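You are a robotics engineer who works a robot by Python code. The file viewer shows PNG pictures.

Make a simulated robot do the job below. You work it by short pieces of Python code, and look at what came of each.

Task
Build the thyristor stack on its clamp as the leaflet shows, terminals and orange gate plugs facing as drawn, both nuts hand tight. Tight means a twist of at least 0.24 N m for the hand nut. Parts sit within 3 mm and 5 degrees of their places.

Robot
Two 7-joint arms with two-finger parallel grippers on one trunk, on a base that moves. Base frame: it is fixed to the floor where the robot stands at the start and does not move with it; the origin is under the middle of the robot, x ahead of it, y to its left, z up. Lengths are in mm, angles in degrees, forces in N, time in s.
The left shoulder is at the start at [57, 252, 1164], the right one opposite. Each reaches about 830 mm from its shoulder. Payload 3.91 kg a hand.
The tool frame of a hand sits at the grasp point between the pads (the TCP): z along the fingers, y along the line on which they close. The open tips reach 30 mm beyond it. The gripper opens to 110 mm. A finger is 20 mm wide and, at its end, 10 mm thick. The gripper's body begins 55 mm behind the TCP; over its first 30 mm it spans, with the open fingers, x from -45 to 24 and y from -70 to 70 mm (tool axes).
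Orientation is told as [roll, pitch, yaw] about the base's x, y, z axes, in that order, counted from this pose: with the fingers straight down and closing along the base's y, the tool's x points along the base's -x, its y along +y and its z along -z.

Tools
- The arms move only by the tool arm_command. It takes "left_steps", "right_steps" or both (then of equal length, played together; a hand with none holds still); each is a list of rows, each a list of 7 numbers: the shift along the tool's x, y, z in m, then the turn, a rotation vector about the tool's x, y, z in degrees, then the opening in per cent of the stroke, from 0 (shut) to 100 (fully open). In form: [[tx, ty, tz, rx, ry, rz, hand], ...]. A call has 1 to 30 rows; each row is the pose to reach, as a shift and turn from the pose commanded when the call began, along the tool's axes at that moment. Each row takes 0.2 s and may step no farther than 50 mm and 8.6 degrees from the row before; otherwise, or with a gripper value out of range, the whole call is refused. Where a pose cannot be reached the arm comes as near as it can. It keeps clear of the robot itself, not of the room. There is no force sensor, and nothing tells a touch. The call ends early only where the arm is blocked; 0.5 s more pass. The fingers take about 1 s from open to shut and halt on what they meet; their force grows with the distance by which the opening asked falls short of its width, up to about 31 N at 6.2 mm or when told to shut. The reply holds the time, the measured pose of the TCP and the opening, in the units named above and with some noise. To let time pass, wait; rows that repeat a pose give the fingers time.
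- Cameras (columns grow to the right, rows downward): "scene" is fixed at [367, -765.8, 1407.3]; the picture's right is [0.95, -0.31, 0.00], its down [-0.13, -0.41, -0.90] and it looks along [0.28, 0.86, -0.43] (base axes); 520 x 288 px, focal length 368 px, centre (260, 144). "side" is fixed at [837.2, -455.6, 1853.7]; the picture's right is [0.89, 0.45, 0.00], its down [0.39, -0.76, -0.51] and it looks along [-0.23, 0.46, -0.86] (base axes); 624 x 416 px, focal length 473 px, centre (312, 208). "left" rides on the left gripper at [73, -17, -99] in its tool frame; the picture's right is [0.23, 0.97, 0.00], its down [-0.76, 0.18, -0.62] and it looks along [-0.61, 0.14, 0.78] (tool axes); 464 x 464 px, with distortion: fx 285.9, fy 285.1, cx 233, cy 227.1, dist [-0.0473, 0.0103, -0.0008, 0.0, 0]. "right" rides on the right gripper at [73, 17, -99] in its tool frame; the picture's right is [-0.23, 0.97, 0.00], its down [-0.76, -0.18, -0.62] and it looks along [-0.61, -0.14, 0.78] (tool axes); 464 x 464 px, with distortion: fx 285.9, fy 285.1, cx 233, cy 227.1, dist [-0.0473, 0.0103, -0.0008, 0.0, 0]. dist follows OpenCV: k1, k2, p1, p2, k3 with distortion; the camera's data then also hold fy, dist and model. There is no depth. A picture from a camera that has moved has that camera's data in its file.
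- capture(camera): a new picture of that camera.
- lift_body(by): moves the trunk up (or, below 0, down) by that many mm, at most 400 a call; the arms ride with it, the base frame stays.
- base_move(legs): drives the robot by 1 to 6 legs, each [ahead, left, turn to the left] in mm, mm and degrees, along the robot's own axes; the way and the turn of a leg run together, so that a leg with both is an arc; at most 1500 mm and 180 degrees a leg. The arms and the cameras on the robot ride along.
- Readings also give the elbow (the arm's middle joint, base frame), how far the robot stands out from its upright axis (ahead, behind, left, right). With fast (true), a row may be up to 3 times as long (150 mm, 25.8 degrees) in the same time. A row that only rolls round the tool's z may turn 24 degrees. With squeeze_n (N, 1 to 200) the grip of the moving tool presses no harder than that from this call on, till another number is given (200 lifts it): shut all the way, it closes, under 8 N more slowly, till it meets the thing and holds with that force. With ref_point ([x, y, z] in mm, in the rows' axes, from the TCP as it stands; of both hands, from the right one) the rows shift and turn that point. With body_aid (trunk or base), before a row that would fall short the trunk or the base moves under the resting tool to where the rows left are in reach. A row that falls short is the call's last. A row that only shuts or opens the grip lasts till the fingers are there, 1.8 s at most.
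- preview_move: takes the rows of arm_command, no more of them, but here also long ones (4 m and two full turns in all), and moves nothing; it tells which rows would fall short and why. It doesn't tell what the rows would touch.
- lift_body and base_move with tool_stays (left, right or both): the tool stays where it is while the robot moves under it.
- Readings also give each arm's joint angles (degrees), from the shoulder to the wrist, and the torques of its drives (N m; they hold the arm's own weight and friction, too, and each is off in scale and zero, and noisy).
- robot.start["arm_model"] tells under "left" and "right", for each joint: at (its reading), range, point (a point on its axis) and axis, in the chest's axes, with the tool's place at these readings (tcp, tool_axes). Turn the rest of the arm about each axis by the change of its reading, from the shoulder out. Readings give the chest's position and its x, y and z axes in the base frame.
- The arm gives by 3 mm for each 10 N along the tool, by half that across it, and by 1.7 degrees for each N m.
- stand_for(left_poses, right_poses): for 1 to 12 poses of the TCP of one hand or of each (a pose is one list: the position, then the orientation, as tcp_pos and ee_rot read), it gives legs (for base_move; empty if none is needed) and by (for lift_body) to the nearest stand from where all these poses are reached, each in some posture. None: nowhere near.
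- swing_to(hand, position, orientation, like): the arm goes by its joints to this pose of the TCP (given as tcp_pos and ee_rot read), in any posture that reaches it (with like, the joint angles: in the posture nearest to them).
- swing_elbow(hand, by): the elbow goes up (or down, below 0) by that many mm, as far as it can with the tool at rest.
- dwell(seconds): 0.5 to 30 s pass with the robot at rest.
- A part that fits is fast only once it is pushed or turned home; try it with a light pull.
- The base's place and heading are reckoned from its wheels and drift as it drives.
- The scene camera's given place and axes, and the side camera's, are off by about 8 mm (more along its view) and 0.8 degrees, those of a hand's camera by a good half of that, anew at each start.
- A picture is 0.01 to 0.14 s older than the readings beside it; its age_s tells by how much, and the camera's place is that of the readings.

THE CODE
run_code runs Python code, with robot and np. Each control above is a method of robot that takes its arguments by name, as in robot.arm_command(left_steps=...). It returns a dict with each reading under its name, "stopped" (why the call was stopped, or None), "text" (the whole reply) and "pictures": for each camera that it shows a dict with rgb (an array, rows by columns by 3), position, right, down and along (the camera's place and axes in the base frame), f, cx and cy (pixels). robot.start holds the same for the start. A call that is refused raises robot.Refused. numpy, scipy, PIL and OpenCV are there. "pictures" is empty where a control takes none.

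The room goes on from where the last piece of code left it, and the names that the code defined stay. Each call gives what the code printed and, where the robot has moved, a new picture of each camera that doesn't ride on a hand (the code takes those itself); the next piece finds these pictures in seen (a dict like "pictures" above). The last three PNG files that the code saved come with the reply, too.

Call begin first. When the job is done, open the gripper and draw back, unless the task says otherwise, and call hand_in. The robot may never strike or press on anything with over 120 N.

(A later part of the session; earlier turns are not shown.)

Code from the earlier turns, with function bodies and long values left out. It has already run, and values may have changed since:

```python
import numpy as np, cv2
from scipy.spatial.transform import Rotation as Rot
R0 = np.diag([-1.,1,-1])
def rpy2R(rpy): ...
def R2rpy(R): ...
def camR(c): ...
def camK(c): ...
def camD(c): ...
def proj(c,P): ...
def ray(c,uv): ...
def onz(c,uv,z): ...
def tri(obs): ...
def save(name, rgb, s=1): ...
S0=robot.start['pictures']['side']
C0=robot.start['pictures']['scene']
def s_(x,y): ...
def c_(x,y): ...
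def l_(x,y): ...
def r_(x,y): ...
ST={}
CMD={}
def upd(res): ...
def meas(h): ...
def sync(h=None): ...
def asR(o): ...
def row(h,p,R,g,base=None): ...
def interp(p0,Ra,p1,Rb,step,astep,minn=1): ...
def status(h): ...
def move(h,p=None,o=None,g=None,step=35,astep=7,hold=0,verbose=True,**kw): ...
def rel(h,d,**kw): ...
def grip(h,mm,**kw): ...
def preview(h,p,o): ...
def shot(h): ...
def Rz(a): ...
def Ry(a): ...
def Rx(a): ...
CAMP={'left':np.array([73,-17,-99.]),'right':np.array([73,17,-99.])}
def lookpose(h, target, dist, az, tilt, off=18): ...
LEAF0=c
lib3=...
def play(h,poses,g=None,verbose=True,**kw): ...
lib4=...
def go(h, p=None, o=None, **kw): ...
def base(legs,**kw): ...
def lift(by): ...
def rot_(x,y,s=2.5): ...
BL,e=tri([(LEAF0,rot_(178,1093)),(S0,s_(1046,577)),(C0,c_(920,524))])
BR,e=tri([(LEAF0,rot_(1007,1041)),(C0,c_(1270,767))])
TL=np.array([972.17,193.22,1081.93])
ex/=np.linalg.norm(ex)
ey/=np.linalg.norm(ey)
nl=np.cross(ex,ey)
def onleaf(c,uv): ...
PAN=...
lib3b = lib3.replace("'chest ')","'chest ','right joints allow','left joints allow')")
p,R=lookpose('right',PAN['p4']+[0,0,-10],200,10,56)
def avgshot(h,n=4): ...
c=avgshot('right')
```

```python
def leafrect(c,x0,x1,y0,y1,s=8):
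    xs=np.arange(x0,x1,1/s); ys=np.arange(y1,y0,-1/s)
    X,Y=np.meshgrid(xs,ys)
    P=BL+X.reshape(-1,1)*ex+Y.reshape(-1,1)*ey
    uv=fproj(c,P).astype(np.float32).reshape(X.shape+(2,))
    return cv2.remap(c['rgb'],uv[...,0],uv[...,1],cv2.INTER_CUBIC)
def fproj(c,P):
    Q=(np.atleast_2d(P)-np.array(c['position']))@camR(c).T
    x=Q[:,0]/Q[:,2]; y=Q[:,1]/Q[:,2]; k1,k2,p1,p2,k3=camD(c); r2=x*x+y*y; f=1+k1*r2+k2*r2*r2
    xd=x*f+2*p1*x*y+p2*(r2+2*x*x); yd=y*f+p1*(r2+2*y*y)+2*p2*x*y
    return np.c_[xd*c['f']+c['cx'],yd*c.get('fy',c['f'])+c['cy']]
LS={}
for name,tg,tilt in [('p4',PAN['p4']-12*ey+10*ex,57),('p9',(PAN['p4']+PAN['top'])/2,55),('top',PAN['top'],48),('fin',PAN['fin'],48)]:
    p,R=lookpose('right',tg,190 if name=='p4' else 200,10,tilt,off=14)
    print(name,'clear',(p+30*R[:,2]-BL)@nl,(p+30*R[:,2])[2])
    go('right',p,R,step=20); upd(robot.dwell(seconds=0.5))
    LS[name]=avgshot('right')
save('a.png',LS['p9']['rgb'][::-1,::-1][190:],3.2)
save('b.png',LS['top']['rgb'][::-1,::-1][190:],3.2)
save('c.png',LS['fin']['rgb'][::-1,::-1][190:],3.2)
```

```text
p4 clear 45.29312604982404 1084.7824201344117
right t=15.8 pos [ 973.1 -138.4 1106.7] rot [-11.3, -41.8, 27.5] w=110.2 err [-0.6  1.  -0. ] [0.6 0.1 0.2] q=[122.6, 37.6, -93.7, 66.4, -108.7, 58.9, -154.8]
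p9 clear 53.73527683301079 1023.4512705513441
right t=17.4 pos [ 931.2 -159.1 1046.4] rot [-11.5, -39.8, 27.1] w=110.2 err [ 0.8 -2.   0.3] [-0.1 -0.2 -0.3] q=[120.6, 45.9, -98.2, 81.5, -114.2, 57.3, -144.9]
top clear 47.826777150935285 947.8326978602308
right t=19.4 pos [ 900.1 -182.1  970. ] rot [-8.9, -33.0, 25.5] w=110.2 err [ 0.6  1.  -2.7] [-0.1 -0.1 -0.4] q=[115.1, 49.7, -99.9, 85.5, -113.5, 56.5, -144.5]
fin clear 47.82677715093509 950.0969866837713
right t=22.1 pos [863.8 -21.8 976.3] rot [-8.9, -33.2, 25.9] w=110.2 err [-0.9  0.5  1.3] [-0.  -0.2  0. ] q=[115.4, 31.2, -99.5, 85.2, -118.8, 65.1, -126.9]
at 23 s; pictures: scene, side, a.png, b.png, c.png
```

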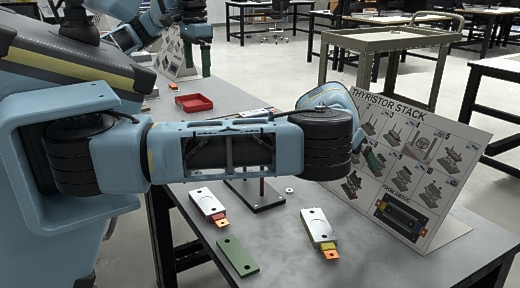

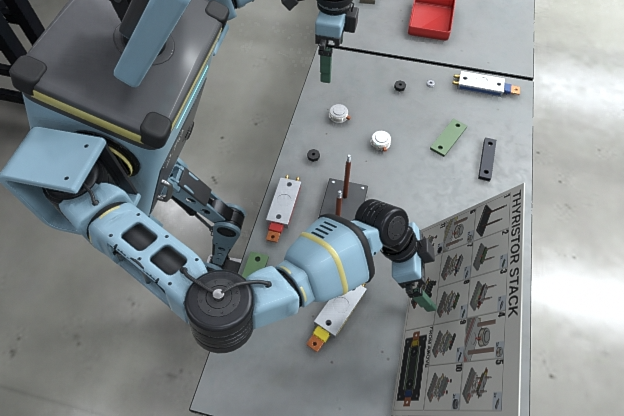

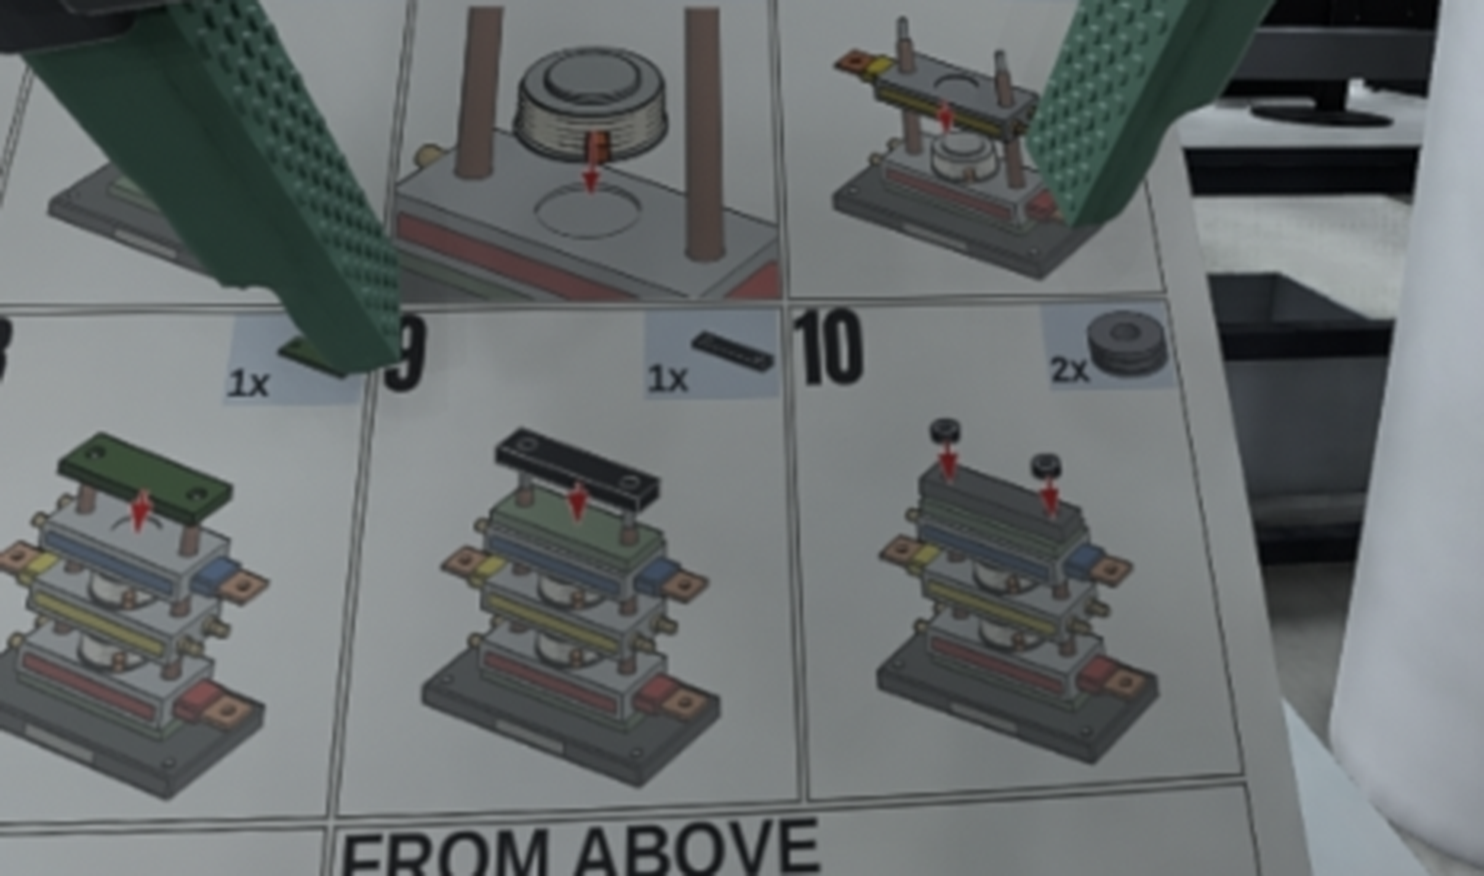

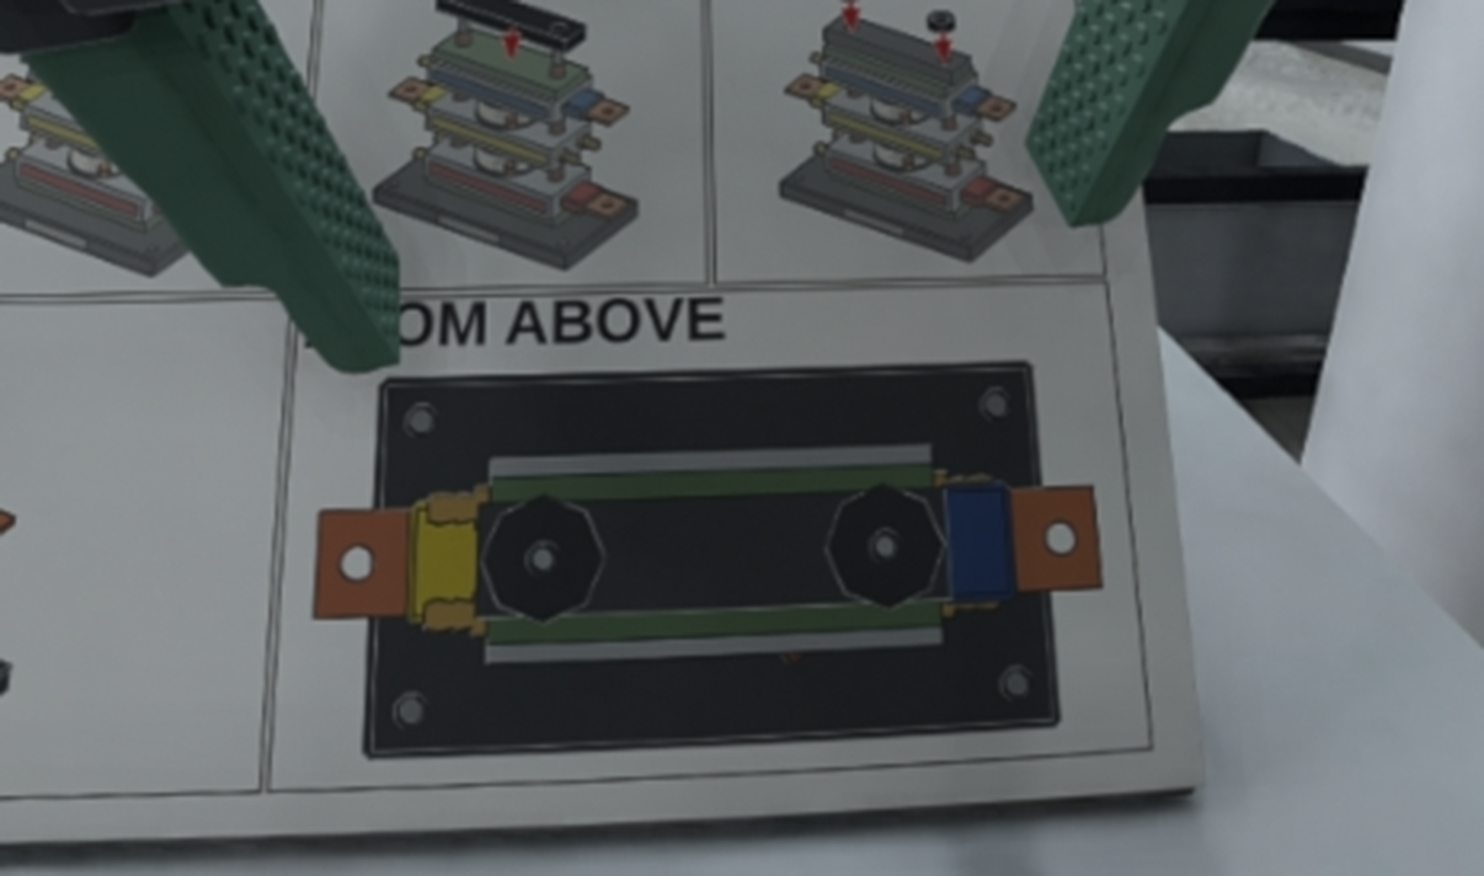

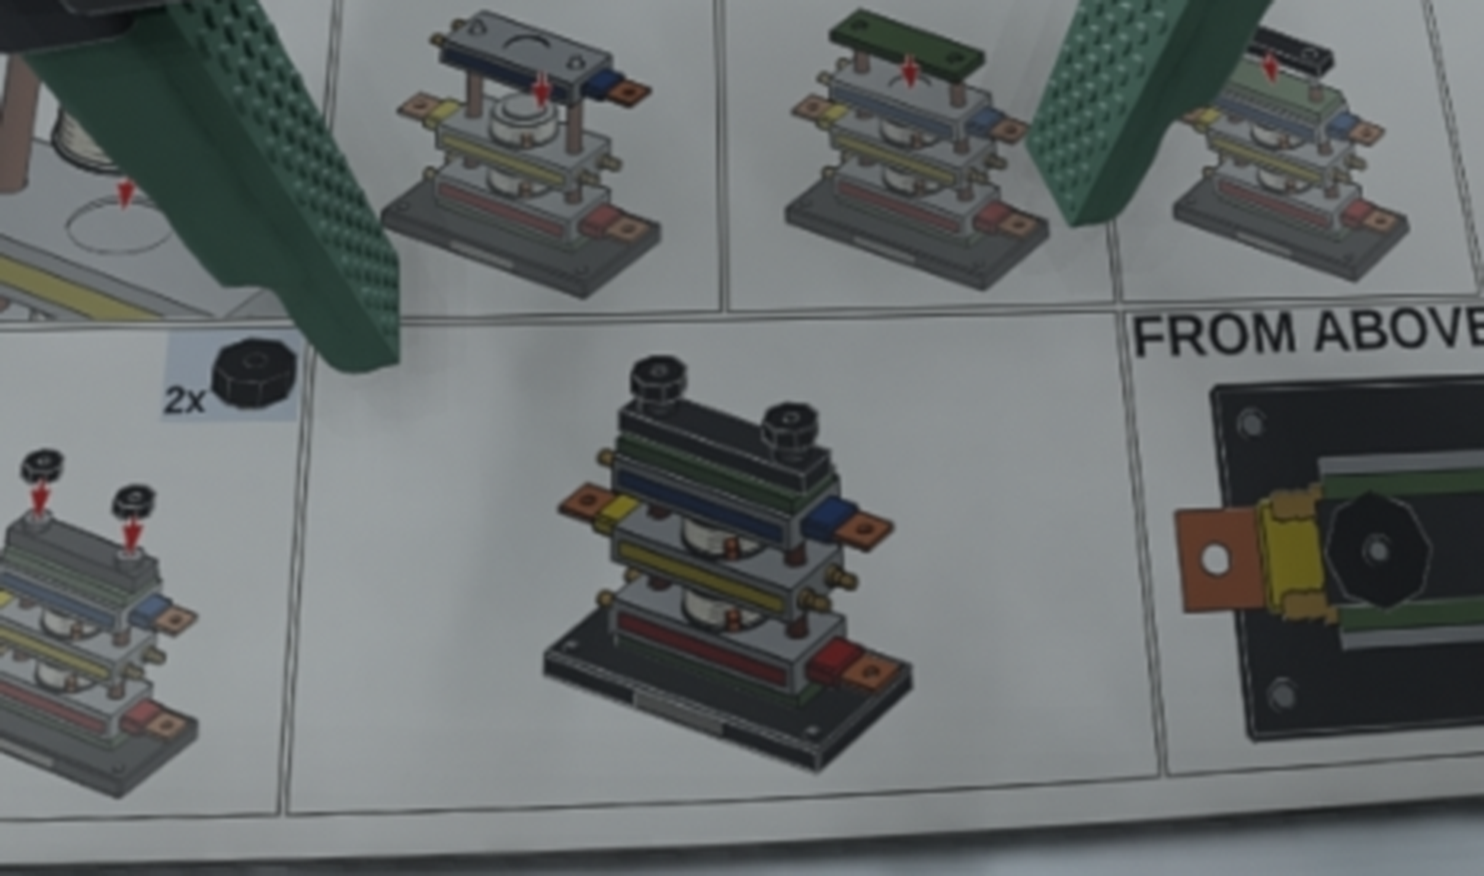

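```python
go('right',CMD['right'][0]+[0,0,75]+40*ex*0,step=20)
for name,tg,tilt in [('p6',PAN['p6']+15*ex,52),('p2',PAN['p2']-35*ex-10*ey,55)]:
    p,R=lookpose('right',tg,195,10,tilt,off=12)
    print(name,p,'clear',(p+30*R[:,2]-BL)@nl,(p+30*R[:,2])[2])
    go('right',p,R,step=20); upd(robot.dwell(seconds=0.5))
    LS[name]=avgshot('right')
save('a.png',LS['p6']['rgb'][::-1,::-1][190:],3.2)
save('b.png',LS['p2']['rgb'][::-1,::-1][190:],3.2)
```

```text
right t=23.8 pos [ 865.   -22.  1049.2] rot [-8.7, -33.1, 26.1] w=110.2 err [ 0.3  0.3 -0.8] [ 0.1 -0.1  0.3] q=[123.2, 31.2, -98.1, 84.8, -111.3, 69.8, -131.0]
p6 [ 883.61   93.49 1048.88] clear 47.26710508290637 1025.898043026248
right t=25.5 pos [ 883.8   92.5 1047.9] rot [-10.8, -38.4, 26.7] w=110.2 err [ 0.2 -1.  -1. ] [-0.1  0.3 -0.3] q=[120.9, 11.9, -98.2, 66.0, -116.4, 67.4, -127.6]
p2 [ 927.75   70.17 1117.8 ] clear 49.94836344564921 1095.8627575330613
right t=27.5 pos [ 931.8   69.3 1117.4] rot [-12.3, -41.7, 28.0] w=110.2 err [ 4.1 -0.9 -0.4] [-0.1 -0.2  0. ] q=[124.9, 11.2, -95.4, 55.3, -112.8, 65.7, -139.5]
at 28 s; pictures: scene, side, a.png, b.png
```

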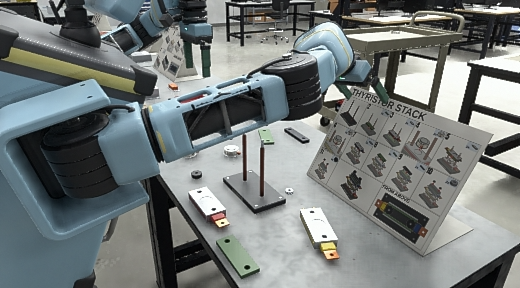

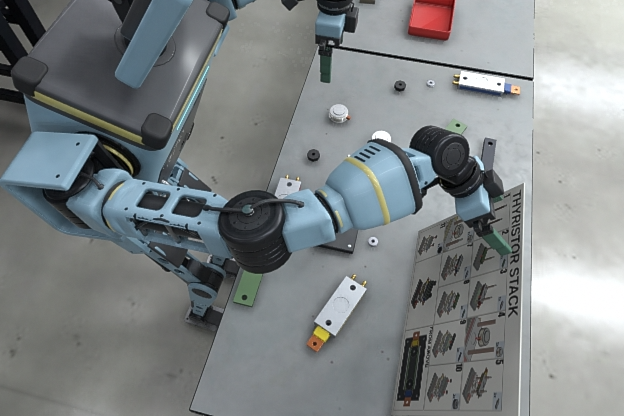

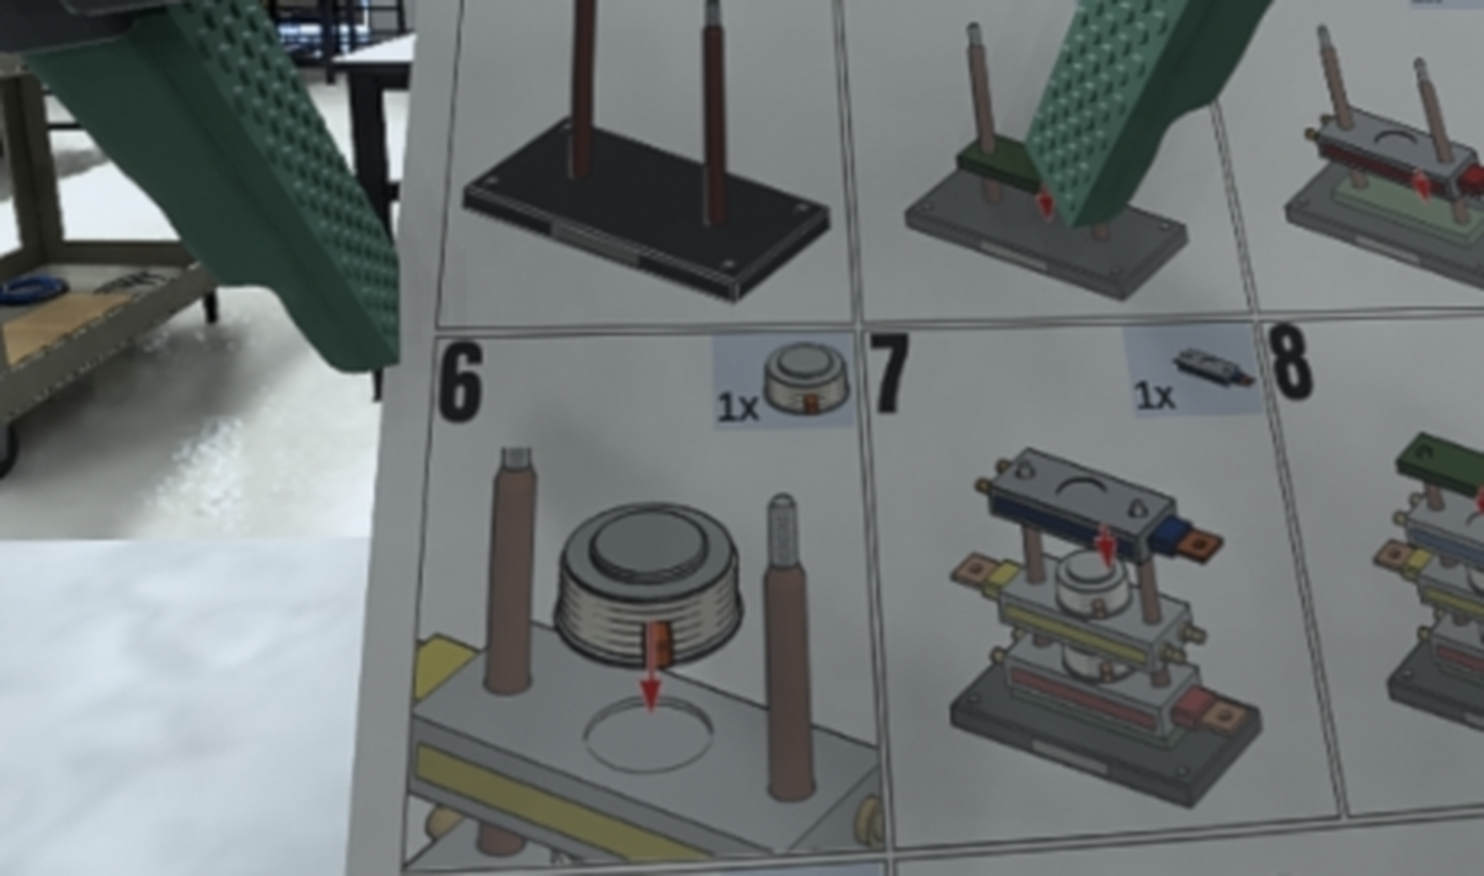

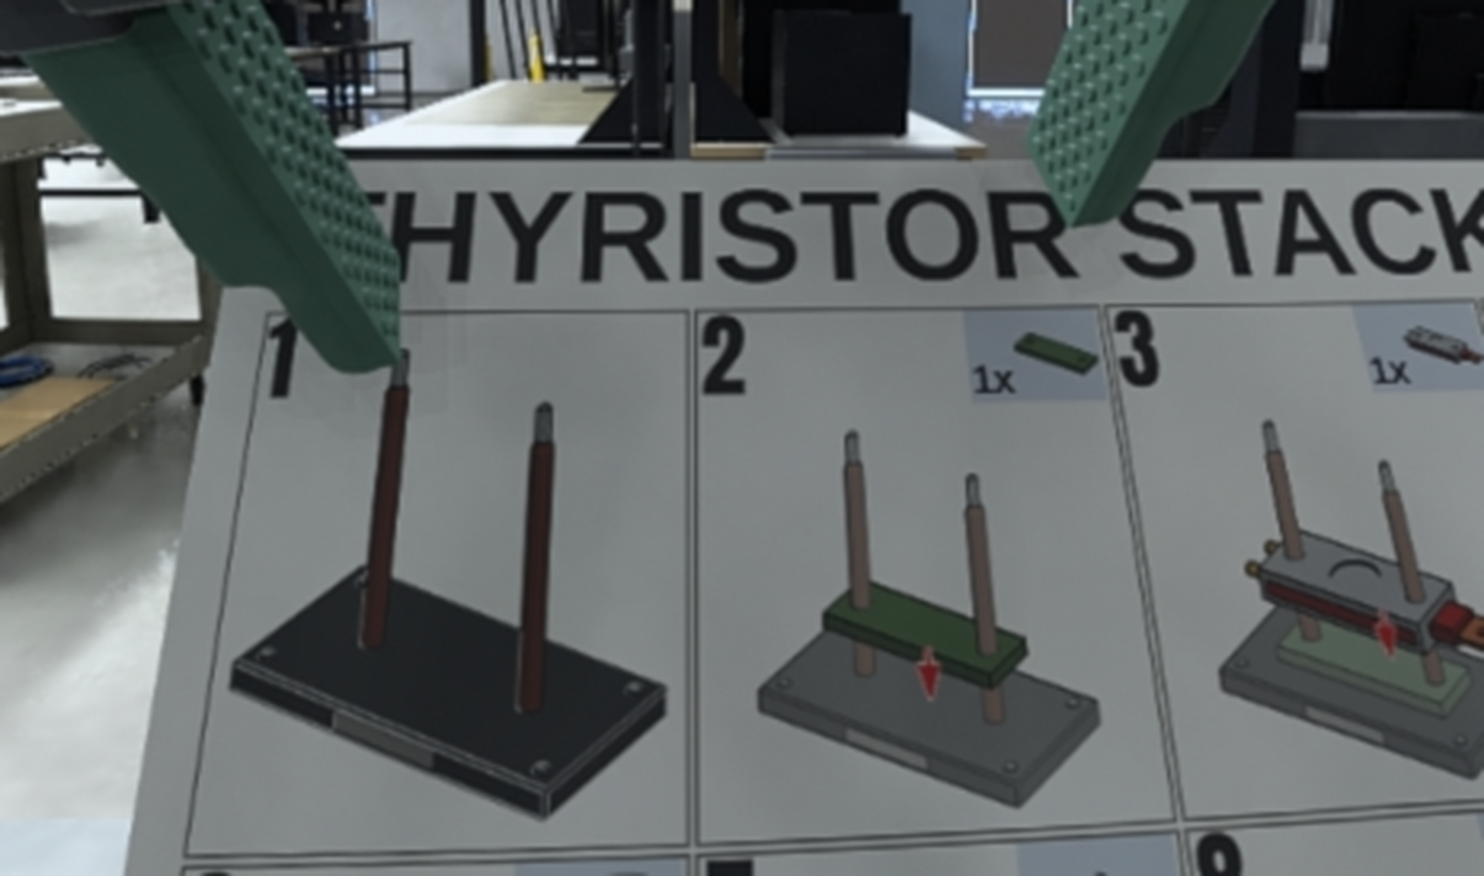

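```python
go('right',[720,-120,1170],[0,-15,0])
def lc(P): return np.array([(P-BL)@ex,(P-BL)@ey])
def enh(im,g=1.6): 
    im=im.astype(float); return np.clip(255*(im/ np.percentile(im,99))**(1/g),0,255).astype(np.uint8)
ims=[]
for k,n in [('p4','p4'),('p6','p6')]:
    x,y=lc(PAN[k]); ims.append(enh(leafrect(LS[n],x-50,x+50,y-65,y+45,8),1.1))
save('a.png',np.hstack(ims))
x,y=lc(PAN['top']); TOPR=enh(leafrect(LS['top'],x-80,x+80,y-60,y+45,10),1.5); save('b.png',TOPR)
x,y=lc(PAN['fin']); FINR=enh(leafrect(LS['fin'],x-50,x+50,y-60,y+45,12),1.5); save('c.png',FINR)
```

```text
right t=30.2 pos [ 716.5 -120.1 1171.3] rot [0.0, -15.2, -0.1] w=110.2 err [-3.5 -0.1  1.3] [-0.  -0.2 -0.1] q=[137.0, 46.4, -87.2, 104.6, -84.0, 100.1, -108.3]
Traceback (most recent call last):
  File "code12", line 9, in <module>
    save('a.png',np.hstack(ims))
                 ~~~~~~~~~^^^^^
ValueError: all the input array dimensions except for the concatenation axis must match exactly, but along dimension 0, the array at index 0 has size 881 and the array at index 1 has size 880
at 30 s; pictures: scene, side
```

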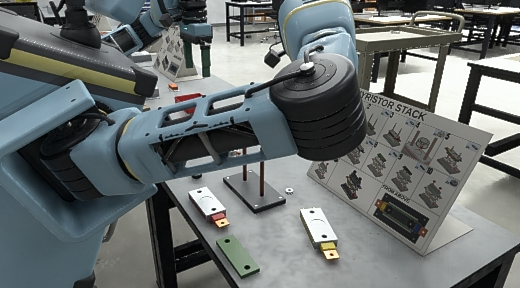

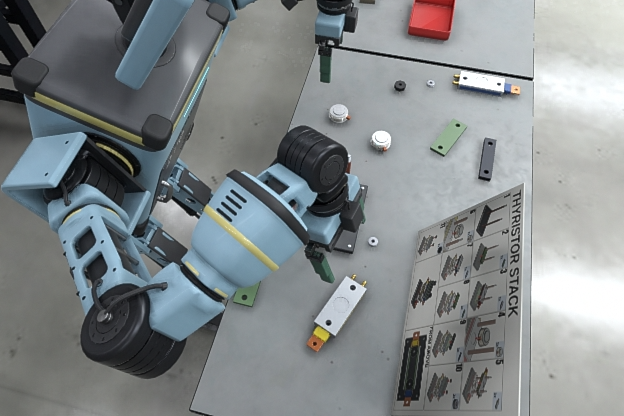

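```python
save('a.png',np.hstack([i[:880,:800] for i in ims]))
x,y=lc(PAN['top']); TOPR=enh(leafrect(LS['top'],x-80,x+80,y-60,y+45,10),1.5); save('b.png',TOPR)
x,y=lc(PAN['fin']); FINR=enh(leafrect(LS['fin'],x-50,x+50,y-60,y+45,12),1.5); save('c.png',FINR)
```

```text
at 30 s; pictures: a.png, b.png, c.png
```

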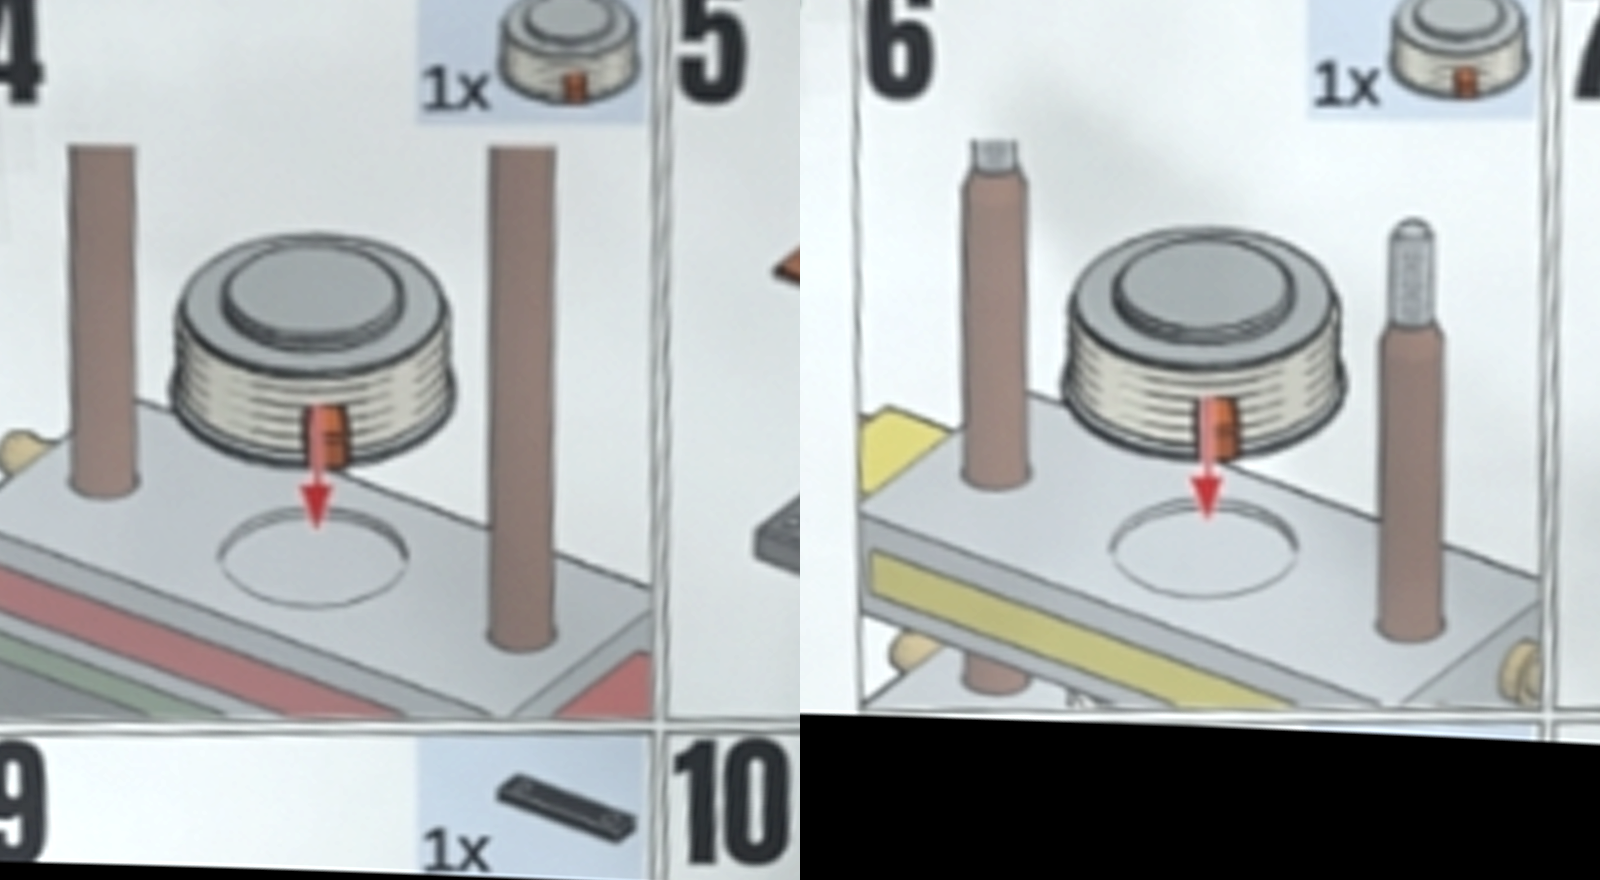

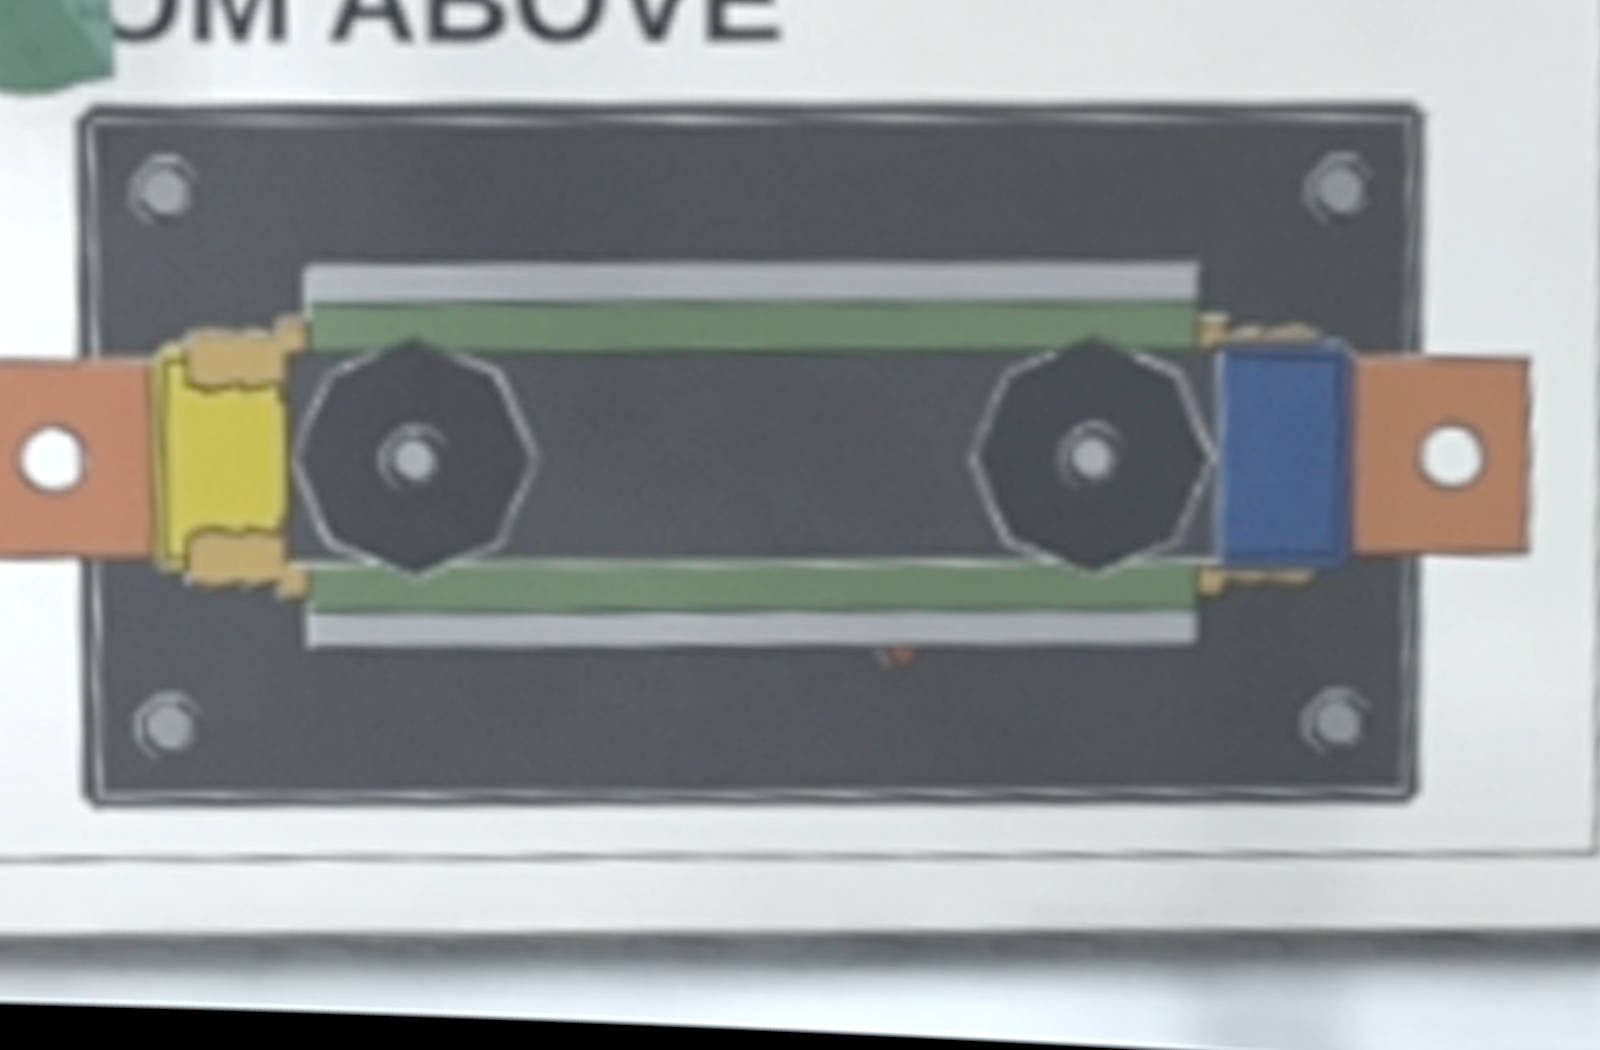

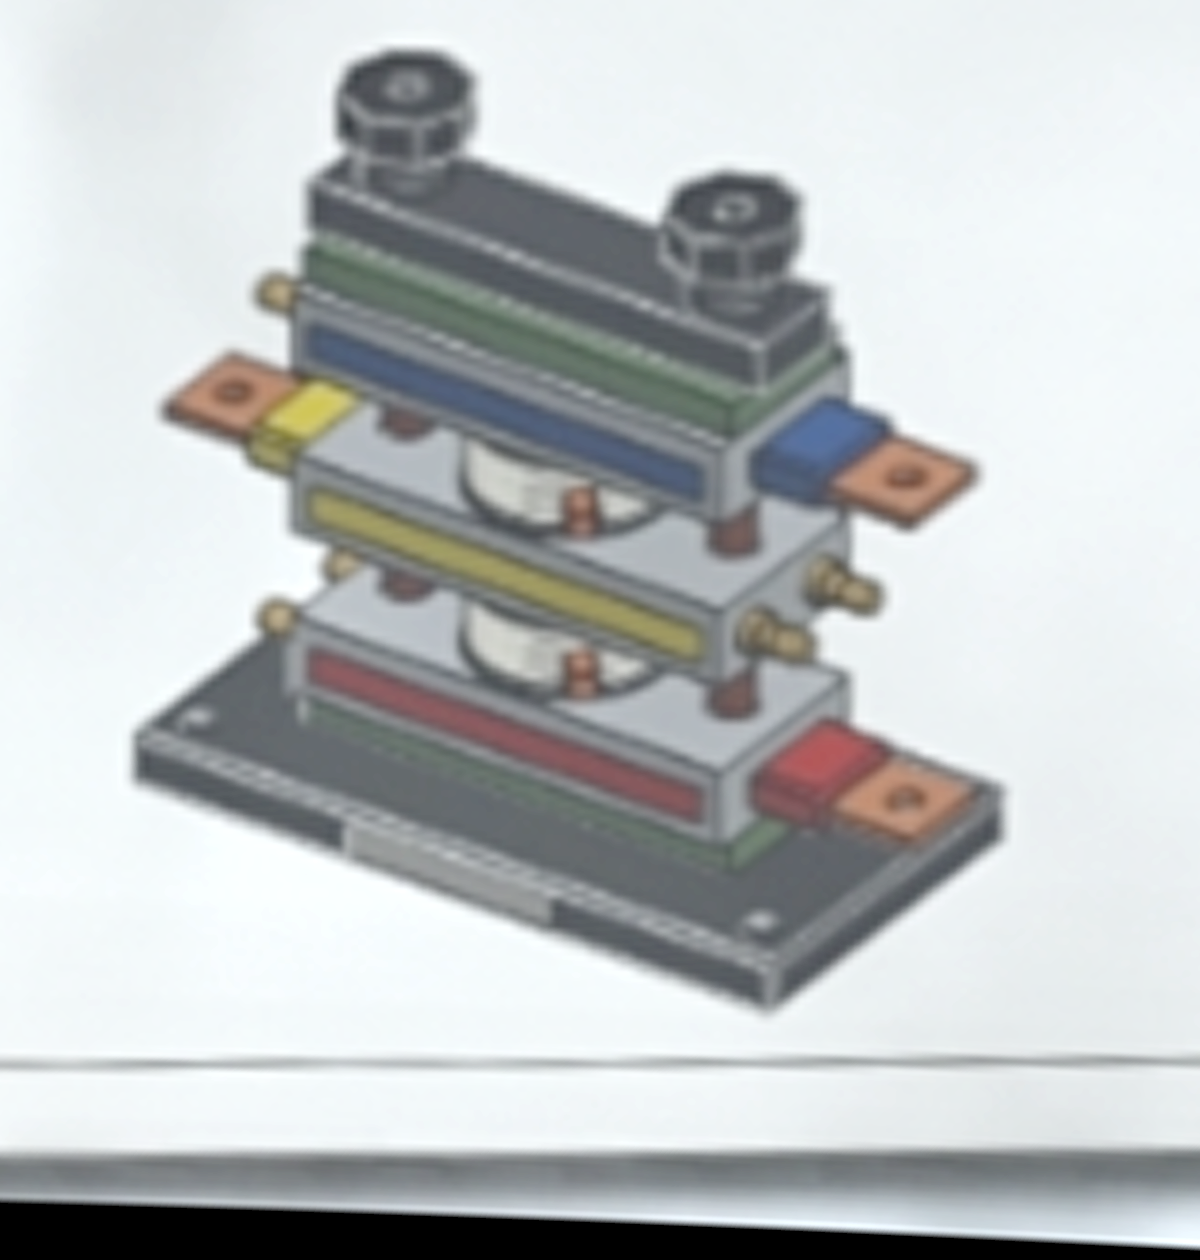

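```python
AZ=13.1
U=Rz(AZ)@np.array([1.,0,0]); V=Rz(AZ)@np.array([0,1.,0]); Z=np.array([0,0,1.])
def lookpose2(h,target,dist,d,spin,off=16):
    # d: line of sight; spin: turn about it (0 = camera below the gripper)
    d=np.array(d,float); d/=np.linalg.norm(d)
    az=np.degrees(np.arctan2(d[1],d[0])); tilt=np.degrees(np.arccos(-d[2]))
    R=Rot.from_rotvec(d*np.radians(spin)).as_matrix()@Rz(az)@Ry(-(tilt-off))@Rz(13.2 if h=='right' else -13.2)@R0
    return np.array(target,float)-d*dist-R@CAMP[h],R
go('left',[600,330,1080],[0,0,AZ])
tg=meas('left')[0]+[0,0,70]
for spin in (0,90,180,-90):
    p,R=lookpose2('right',tg,380,V,spin); print(spin,p,R2rpy(R)); preview('right',p,R)
```

```text
left t=31.7 pos [ 602.1  331.6 1079.2] rot [-0.3, -0.1, 13.0] w=110.0 err [ 2.1  1.6 -0.8] [-0.3 -0.2 -0.1] q=[125.0, 45.4, -87.5, 102.1, 100.1, -98.3, 57.2]
0 [ 661.86   74.27 1193.96] [-38.53 -69.37 143.5 ]
right hand would fall short: row 7, 8, 9 (row 7: joint 7 at its end (1 is at the shoulder); short by 18.0 mm and 11.0 degrees; another posture of the arm reaches the last pose; with body_aid the robot looks for a place from which the rows are in reach)
90 [ 705.57   84.44 1149.32] [ 90.  -13.2  29.1]
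every row is in reach
180 [ 662.09   74.33 1104.44] [141.47  69.37  62.7 ]
every row is in reach
-90 [ 618.38   64.15 1149.08] [-90.   13.2 177.1]
right hand would fall short: row 7, 8, 9, 10, 11, 12 (row 7: joint 4 at its end (1 is at the shoulder); short by 13.0 mm and 11.0 degrees; another posture of the arm reaches the last pose; with body_aid the robot looks for a place from which the rows are in reach)
at 32 s; pictures: scene, side
```

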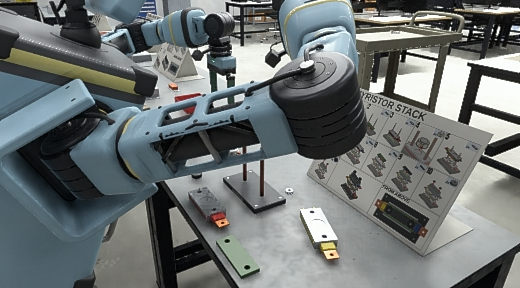

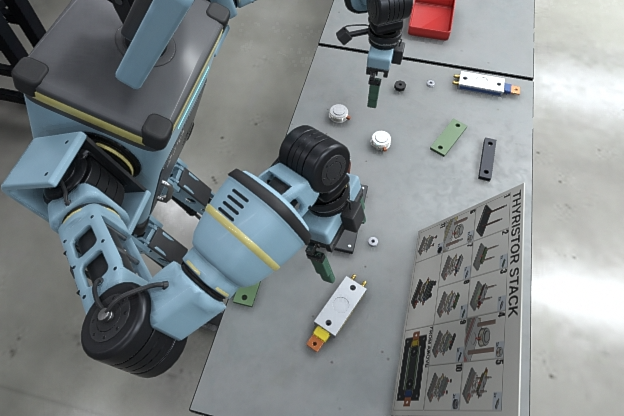

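```python
p,R=lookpose2('right',tg,380,V,90)
go('right',p,R); upd(robot.dwell(seconds=0.7))
c=avgshot('right'); PROF=c; PROFT=meas('left')
def toolrect(c,T,y0,xr=(-130,130),zr=(-260,60),s=4,axis='xz'):
    p,R=T
    xs=np.arange(xr[0],xr[1],1/s); zs=np.arange(zr[0],zr[1],1/s); X,Zz=np.meshgrid(xs,zs)
    Q=np.c_[X.ravel(),np.full(X.size,y0),Zz.ravel()] if axis=='xz' else np.c_[np.full(X.size,y0),X.ravel(),Zz.ravel()]
    uv=fproj(c,p+Q@R.T).astype(np.float32).reshape(X.shape+(2,))
    im=cv2.remap(c['rgb'],uv[...,0],uv[...,1],cv2.INTER_CUBIC)
    im=enh(im,1.3).copy()
    for x in range(-120,121,20):
        X_=int((x-xr[0])*s); im[:,X_:X_+1]=(im[:,X_:X_+1]*0.6+np.array([255,255,0])*0.4).astype(np.uint8); cv2.putText(im,str(x),(X_+2,14),0,0.45,(255,0,0),1)
    for z in range(-240,61,20):
        Z_=int((z-zr[0])*s); im[Z_:Z_+1]=(im[Z_:Z_+1]*0.6+np.array([255,255,0])*0.4).astype(np.uint8); cv2.putText(im,str(z),(2,Z_-2),0,0.45,(255,0,0),1)
    return im
save('a.png',c['rgb'],2); save('b.png',toolrect(c,PROFT,-17))
```

```text
right t=35.2 pos [ 704.1   85.9 1150.5] rot [90.1, -13.4, 29.1] w=110.2 err [-1.5  1.5  1.2] [ 0.2 -0.1  0. ] q=[88.5, 26.5, -49.9, 78.7, -37.8, 68.6, -171.0]
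at 36 s; pictures: scene, side, a.png, b.png
```

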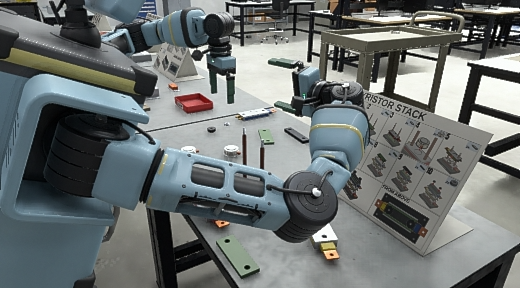

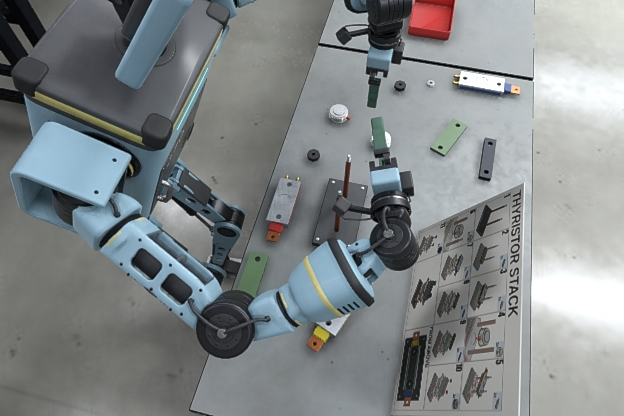

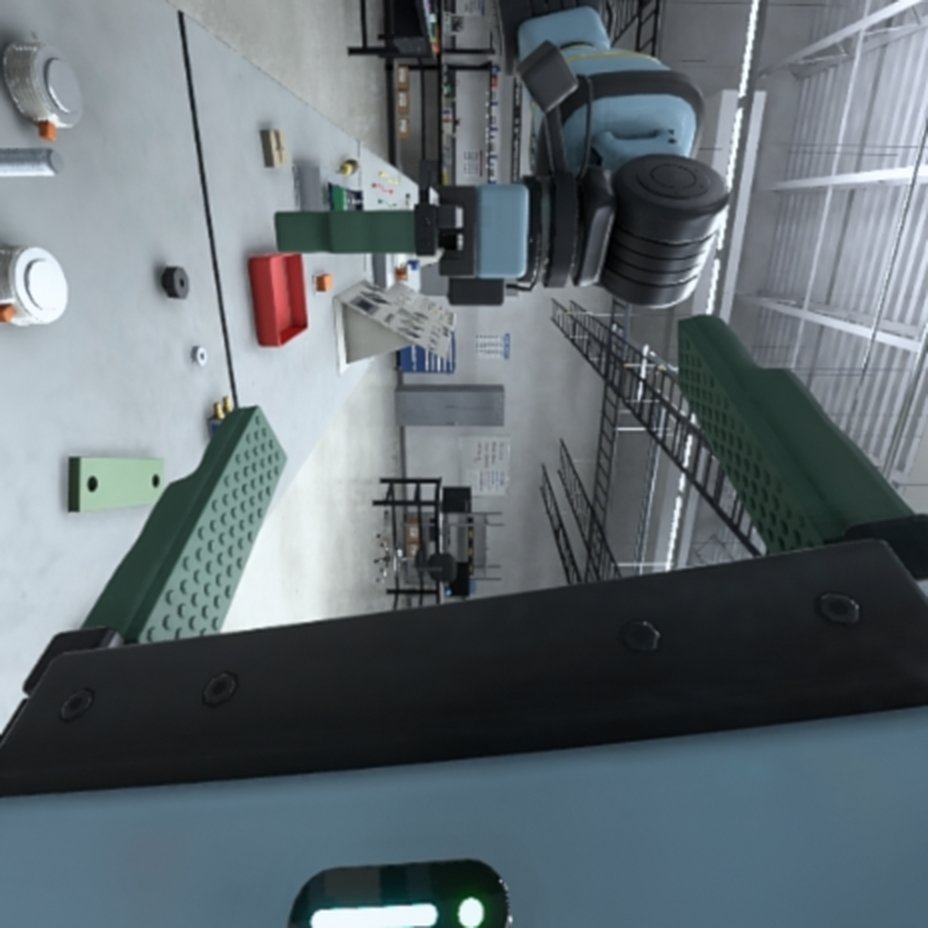

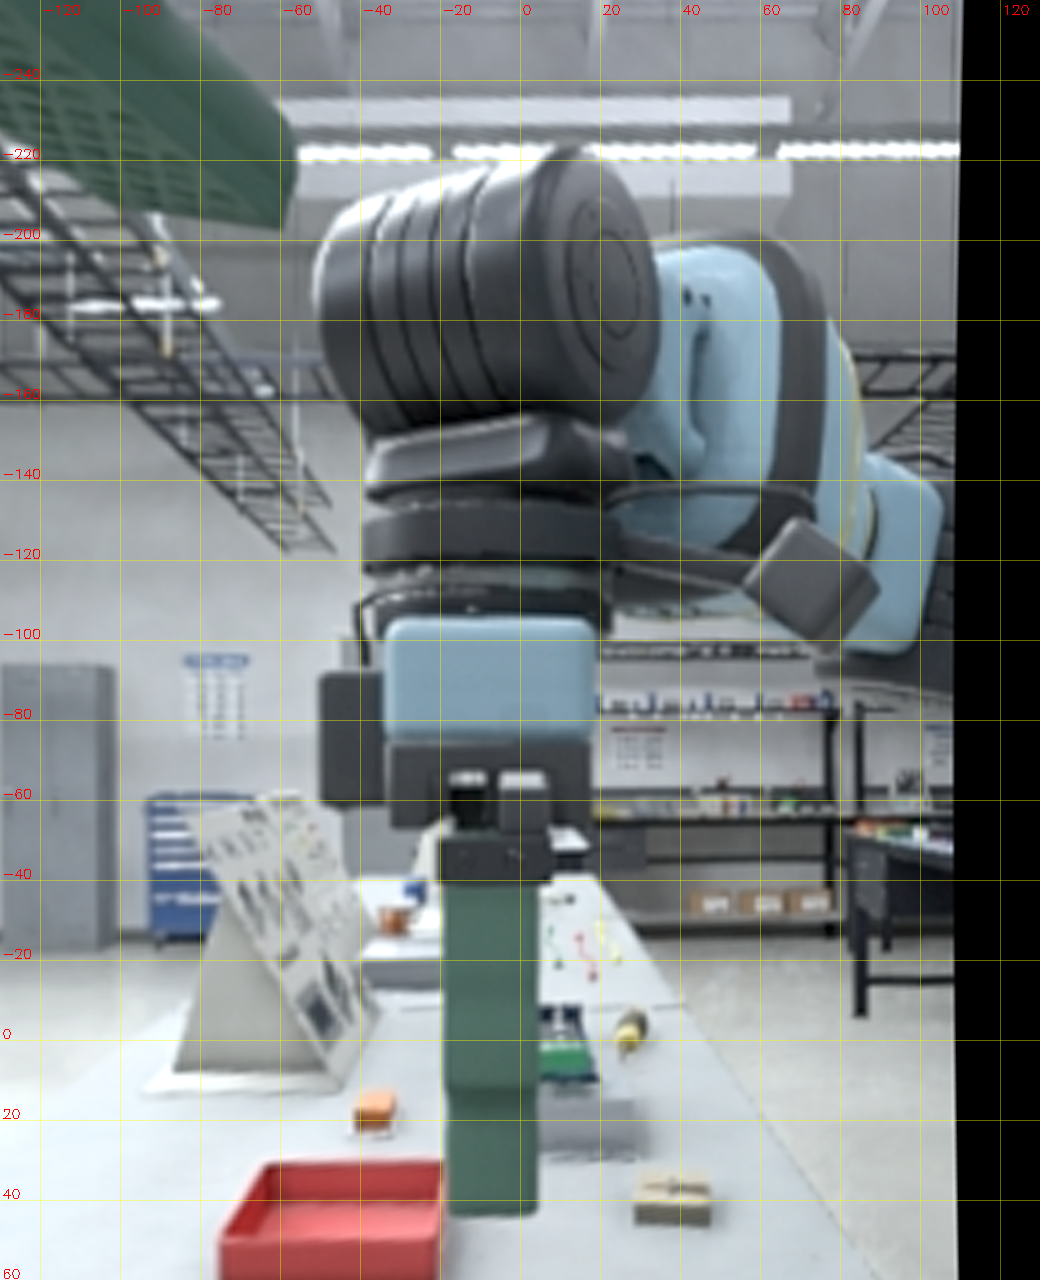

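```python
def status(h):
    p,R=meas(h); pc,Rc=CMD[h]
    return f"{h} t={ST['clock']} pos {p} rot {ST[h+'_ee_rot']} w={ST[h+'_grip_width']} err {np.round(p-pc,1)} {np.round(Rot.from_matrix(R@Rc.T).as_rotvec(degrees=True),1)} q={np.round(ST[h+'_joint angles']).astype(int).tolist()} elb={np.round(ST[h+'_elbow']).astype(int).tolist()}"
print(status('right'))
go('right',[640,-100,1130],[0,0,-30])
go('left',[560,420,1100],[0,0,AZ+30])
def settle(t=0.8): return upd(robot.dwell(seconds=t))
CAL={'left':[],'right':[]}
def calshot(h):
    settle(); c=avgshot(h,3); upd(robot.dwell(seconds=0.5)); c['tcp2']=meas(h); CAL[h].append(c); return c
def camover(h,target,dist,yaw,tilt=0,taz=0,off=17):
    # tool vertical (or leaning by tilt toward azimuth taz) with yaw; target appears between fingers and picture centre
    R=Rz(taz)@Ry(-tilt)@Rz(-taz)@rpy2R([0,0,yaw])
    a=np.radians(13.2)*(1 if h=='right' else -1)
    d=R@np.array([-np.sin(np.radians(off))*np.cos(a),-np.sin(np.radians(off))*np.sin(a),np.cos(np.radians(off))])
    return np.array(target,float)-d*dist-R@CAMP[h],R
T1=[570,0,840]
for yaw,dist,tilt,taz in [(-30,350,0,0),(-75,350,0,0),(-120,350,0,0),(-165,350,0,0)]:
    p,R=camover('right',T1,dist,yaw,tilt,taz); go('right',p,R); calshot('right')
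save('a.png',np.vstack([np.hstack([c['rgb'][:320] for c in CAL['right'][i:i+2]]) for i in (0,2)]),1.7)
```

```text
right t=35.9 pos [ 704.2   86.2 1150.4] rot [90.1, -13.3, 29.0] w=110.2 err [-1.4  1.8  1.1] [ 0.1 -0.  -0.1] q=[88, 26, -50, 79, -38, 68, -171] elb=[597, -294, 1053]
right t=39.4 pos [ 641.3  -99.8 1130. ] rot [-0.3, 0.1, -30.2] w=110.2 err [1.3 0.2 0. ] [-0.2  0.2 -0.2] q=[130, 46, -83, 112, -72, 103, -67] elb=[575, -391, 1243]
left t=41.0 pos [ 557.8  418.9 1100.3] rot [0.1, -0.4, 43.1] w=110.0 err [-2.2 -1.1  0.3] [ 0.3 -0.2  0. ] q=[127, 59, -86, 105, 100, -103, 77] elb=[293, 560, 1216]
right t=42.4 pos [ 548.7   21.  1073.8] rot [0.0, -0.2, -30.1] w=110.2 err [-1.4  2.2 -1.9] [-0.1 -0.2 -0.1] q=[129, 26, -87, 119, -74, 92, -43] elb=[611, -280, 1246]
right t=45.5 pos [ 570.4   25.  1075.6] rot [-0.2, -0.2, -75.0] w=110.2 err [ 1.1 -2.4 -0.1] [-0.2  0.1 -0. ] q=[131, 26, -91, 114, -73, 90, -3] elb=[604, -283, 1261]
right t=48.6 pos [ 587.    20.1 1074.7] rot [-0.1, 0.0, -120.3] w=110.2 err [-1.8  0.2 -1. ] [ 0.1  0.1 -0.3] q=[133, 27, -95, 112, -72, 87, 38] elb=[601, -286, 1271]
right t=51.7 pos [ 598.8    2.1 1076.2] rot [-0.3, 0.0, -164.8] w=110.2 err [1.4 1.4 0.5] [0.3 0.1 0.2] q=[138, 30, -101, 113, -70, 84, 78] elb=[591, -308, 1291]
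at 53 s; pictures: scene, side, a.png
```

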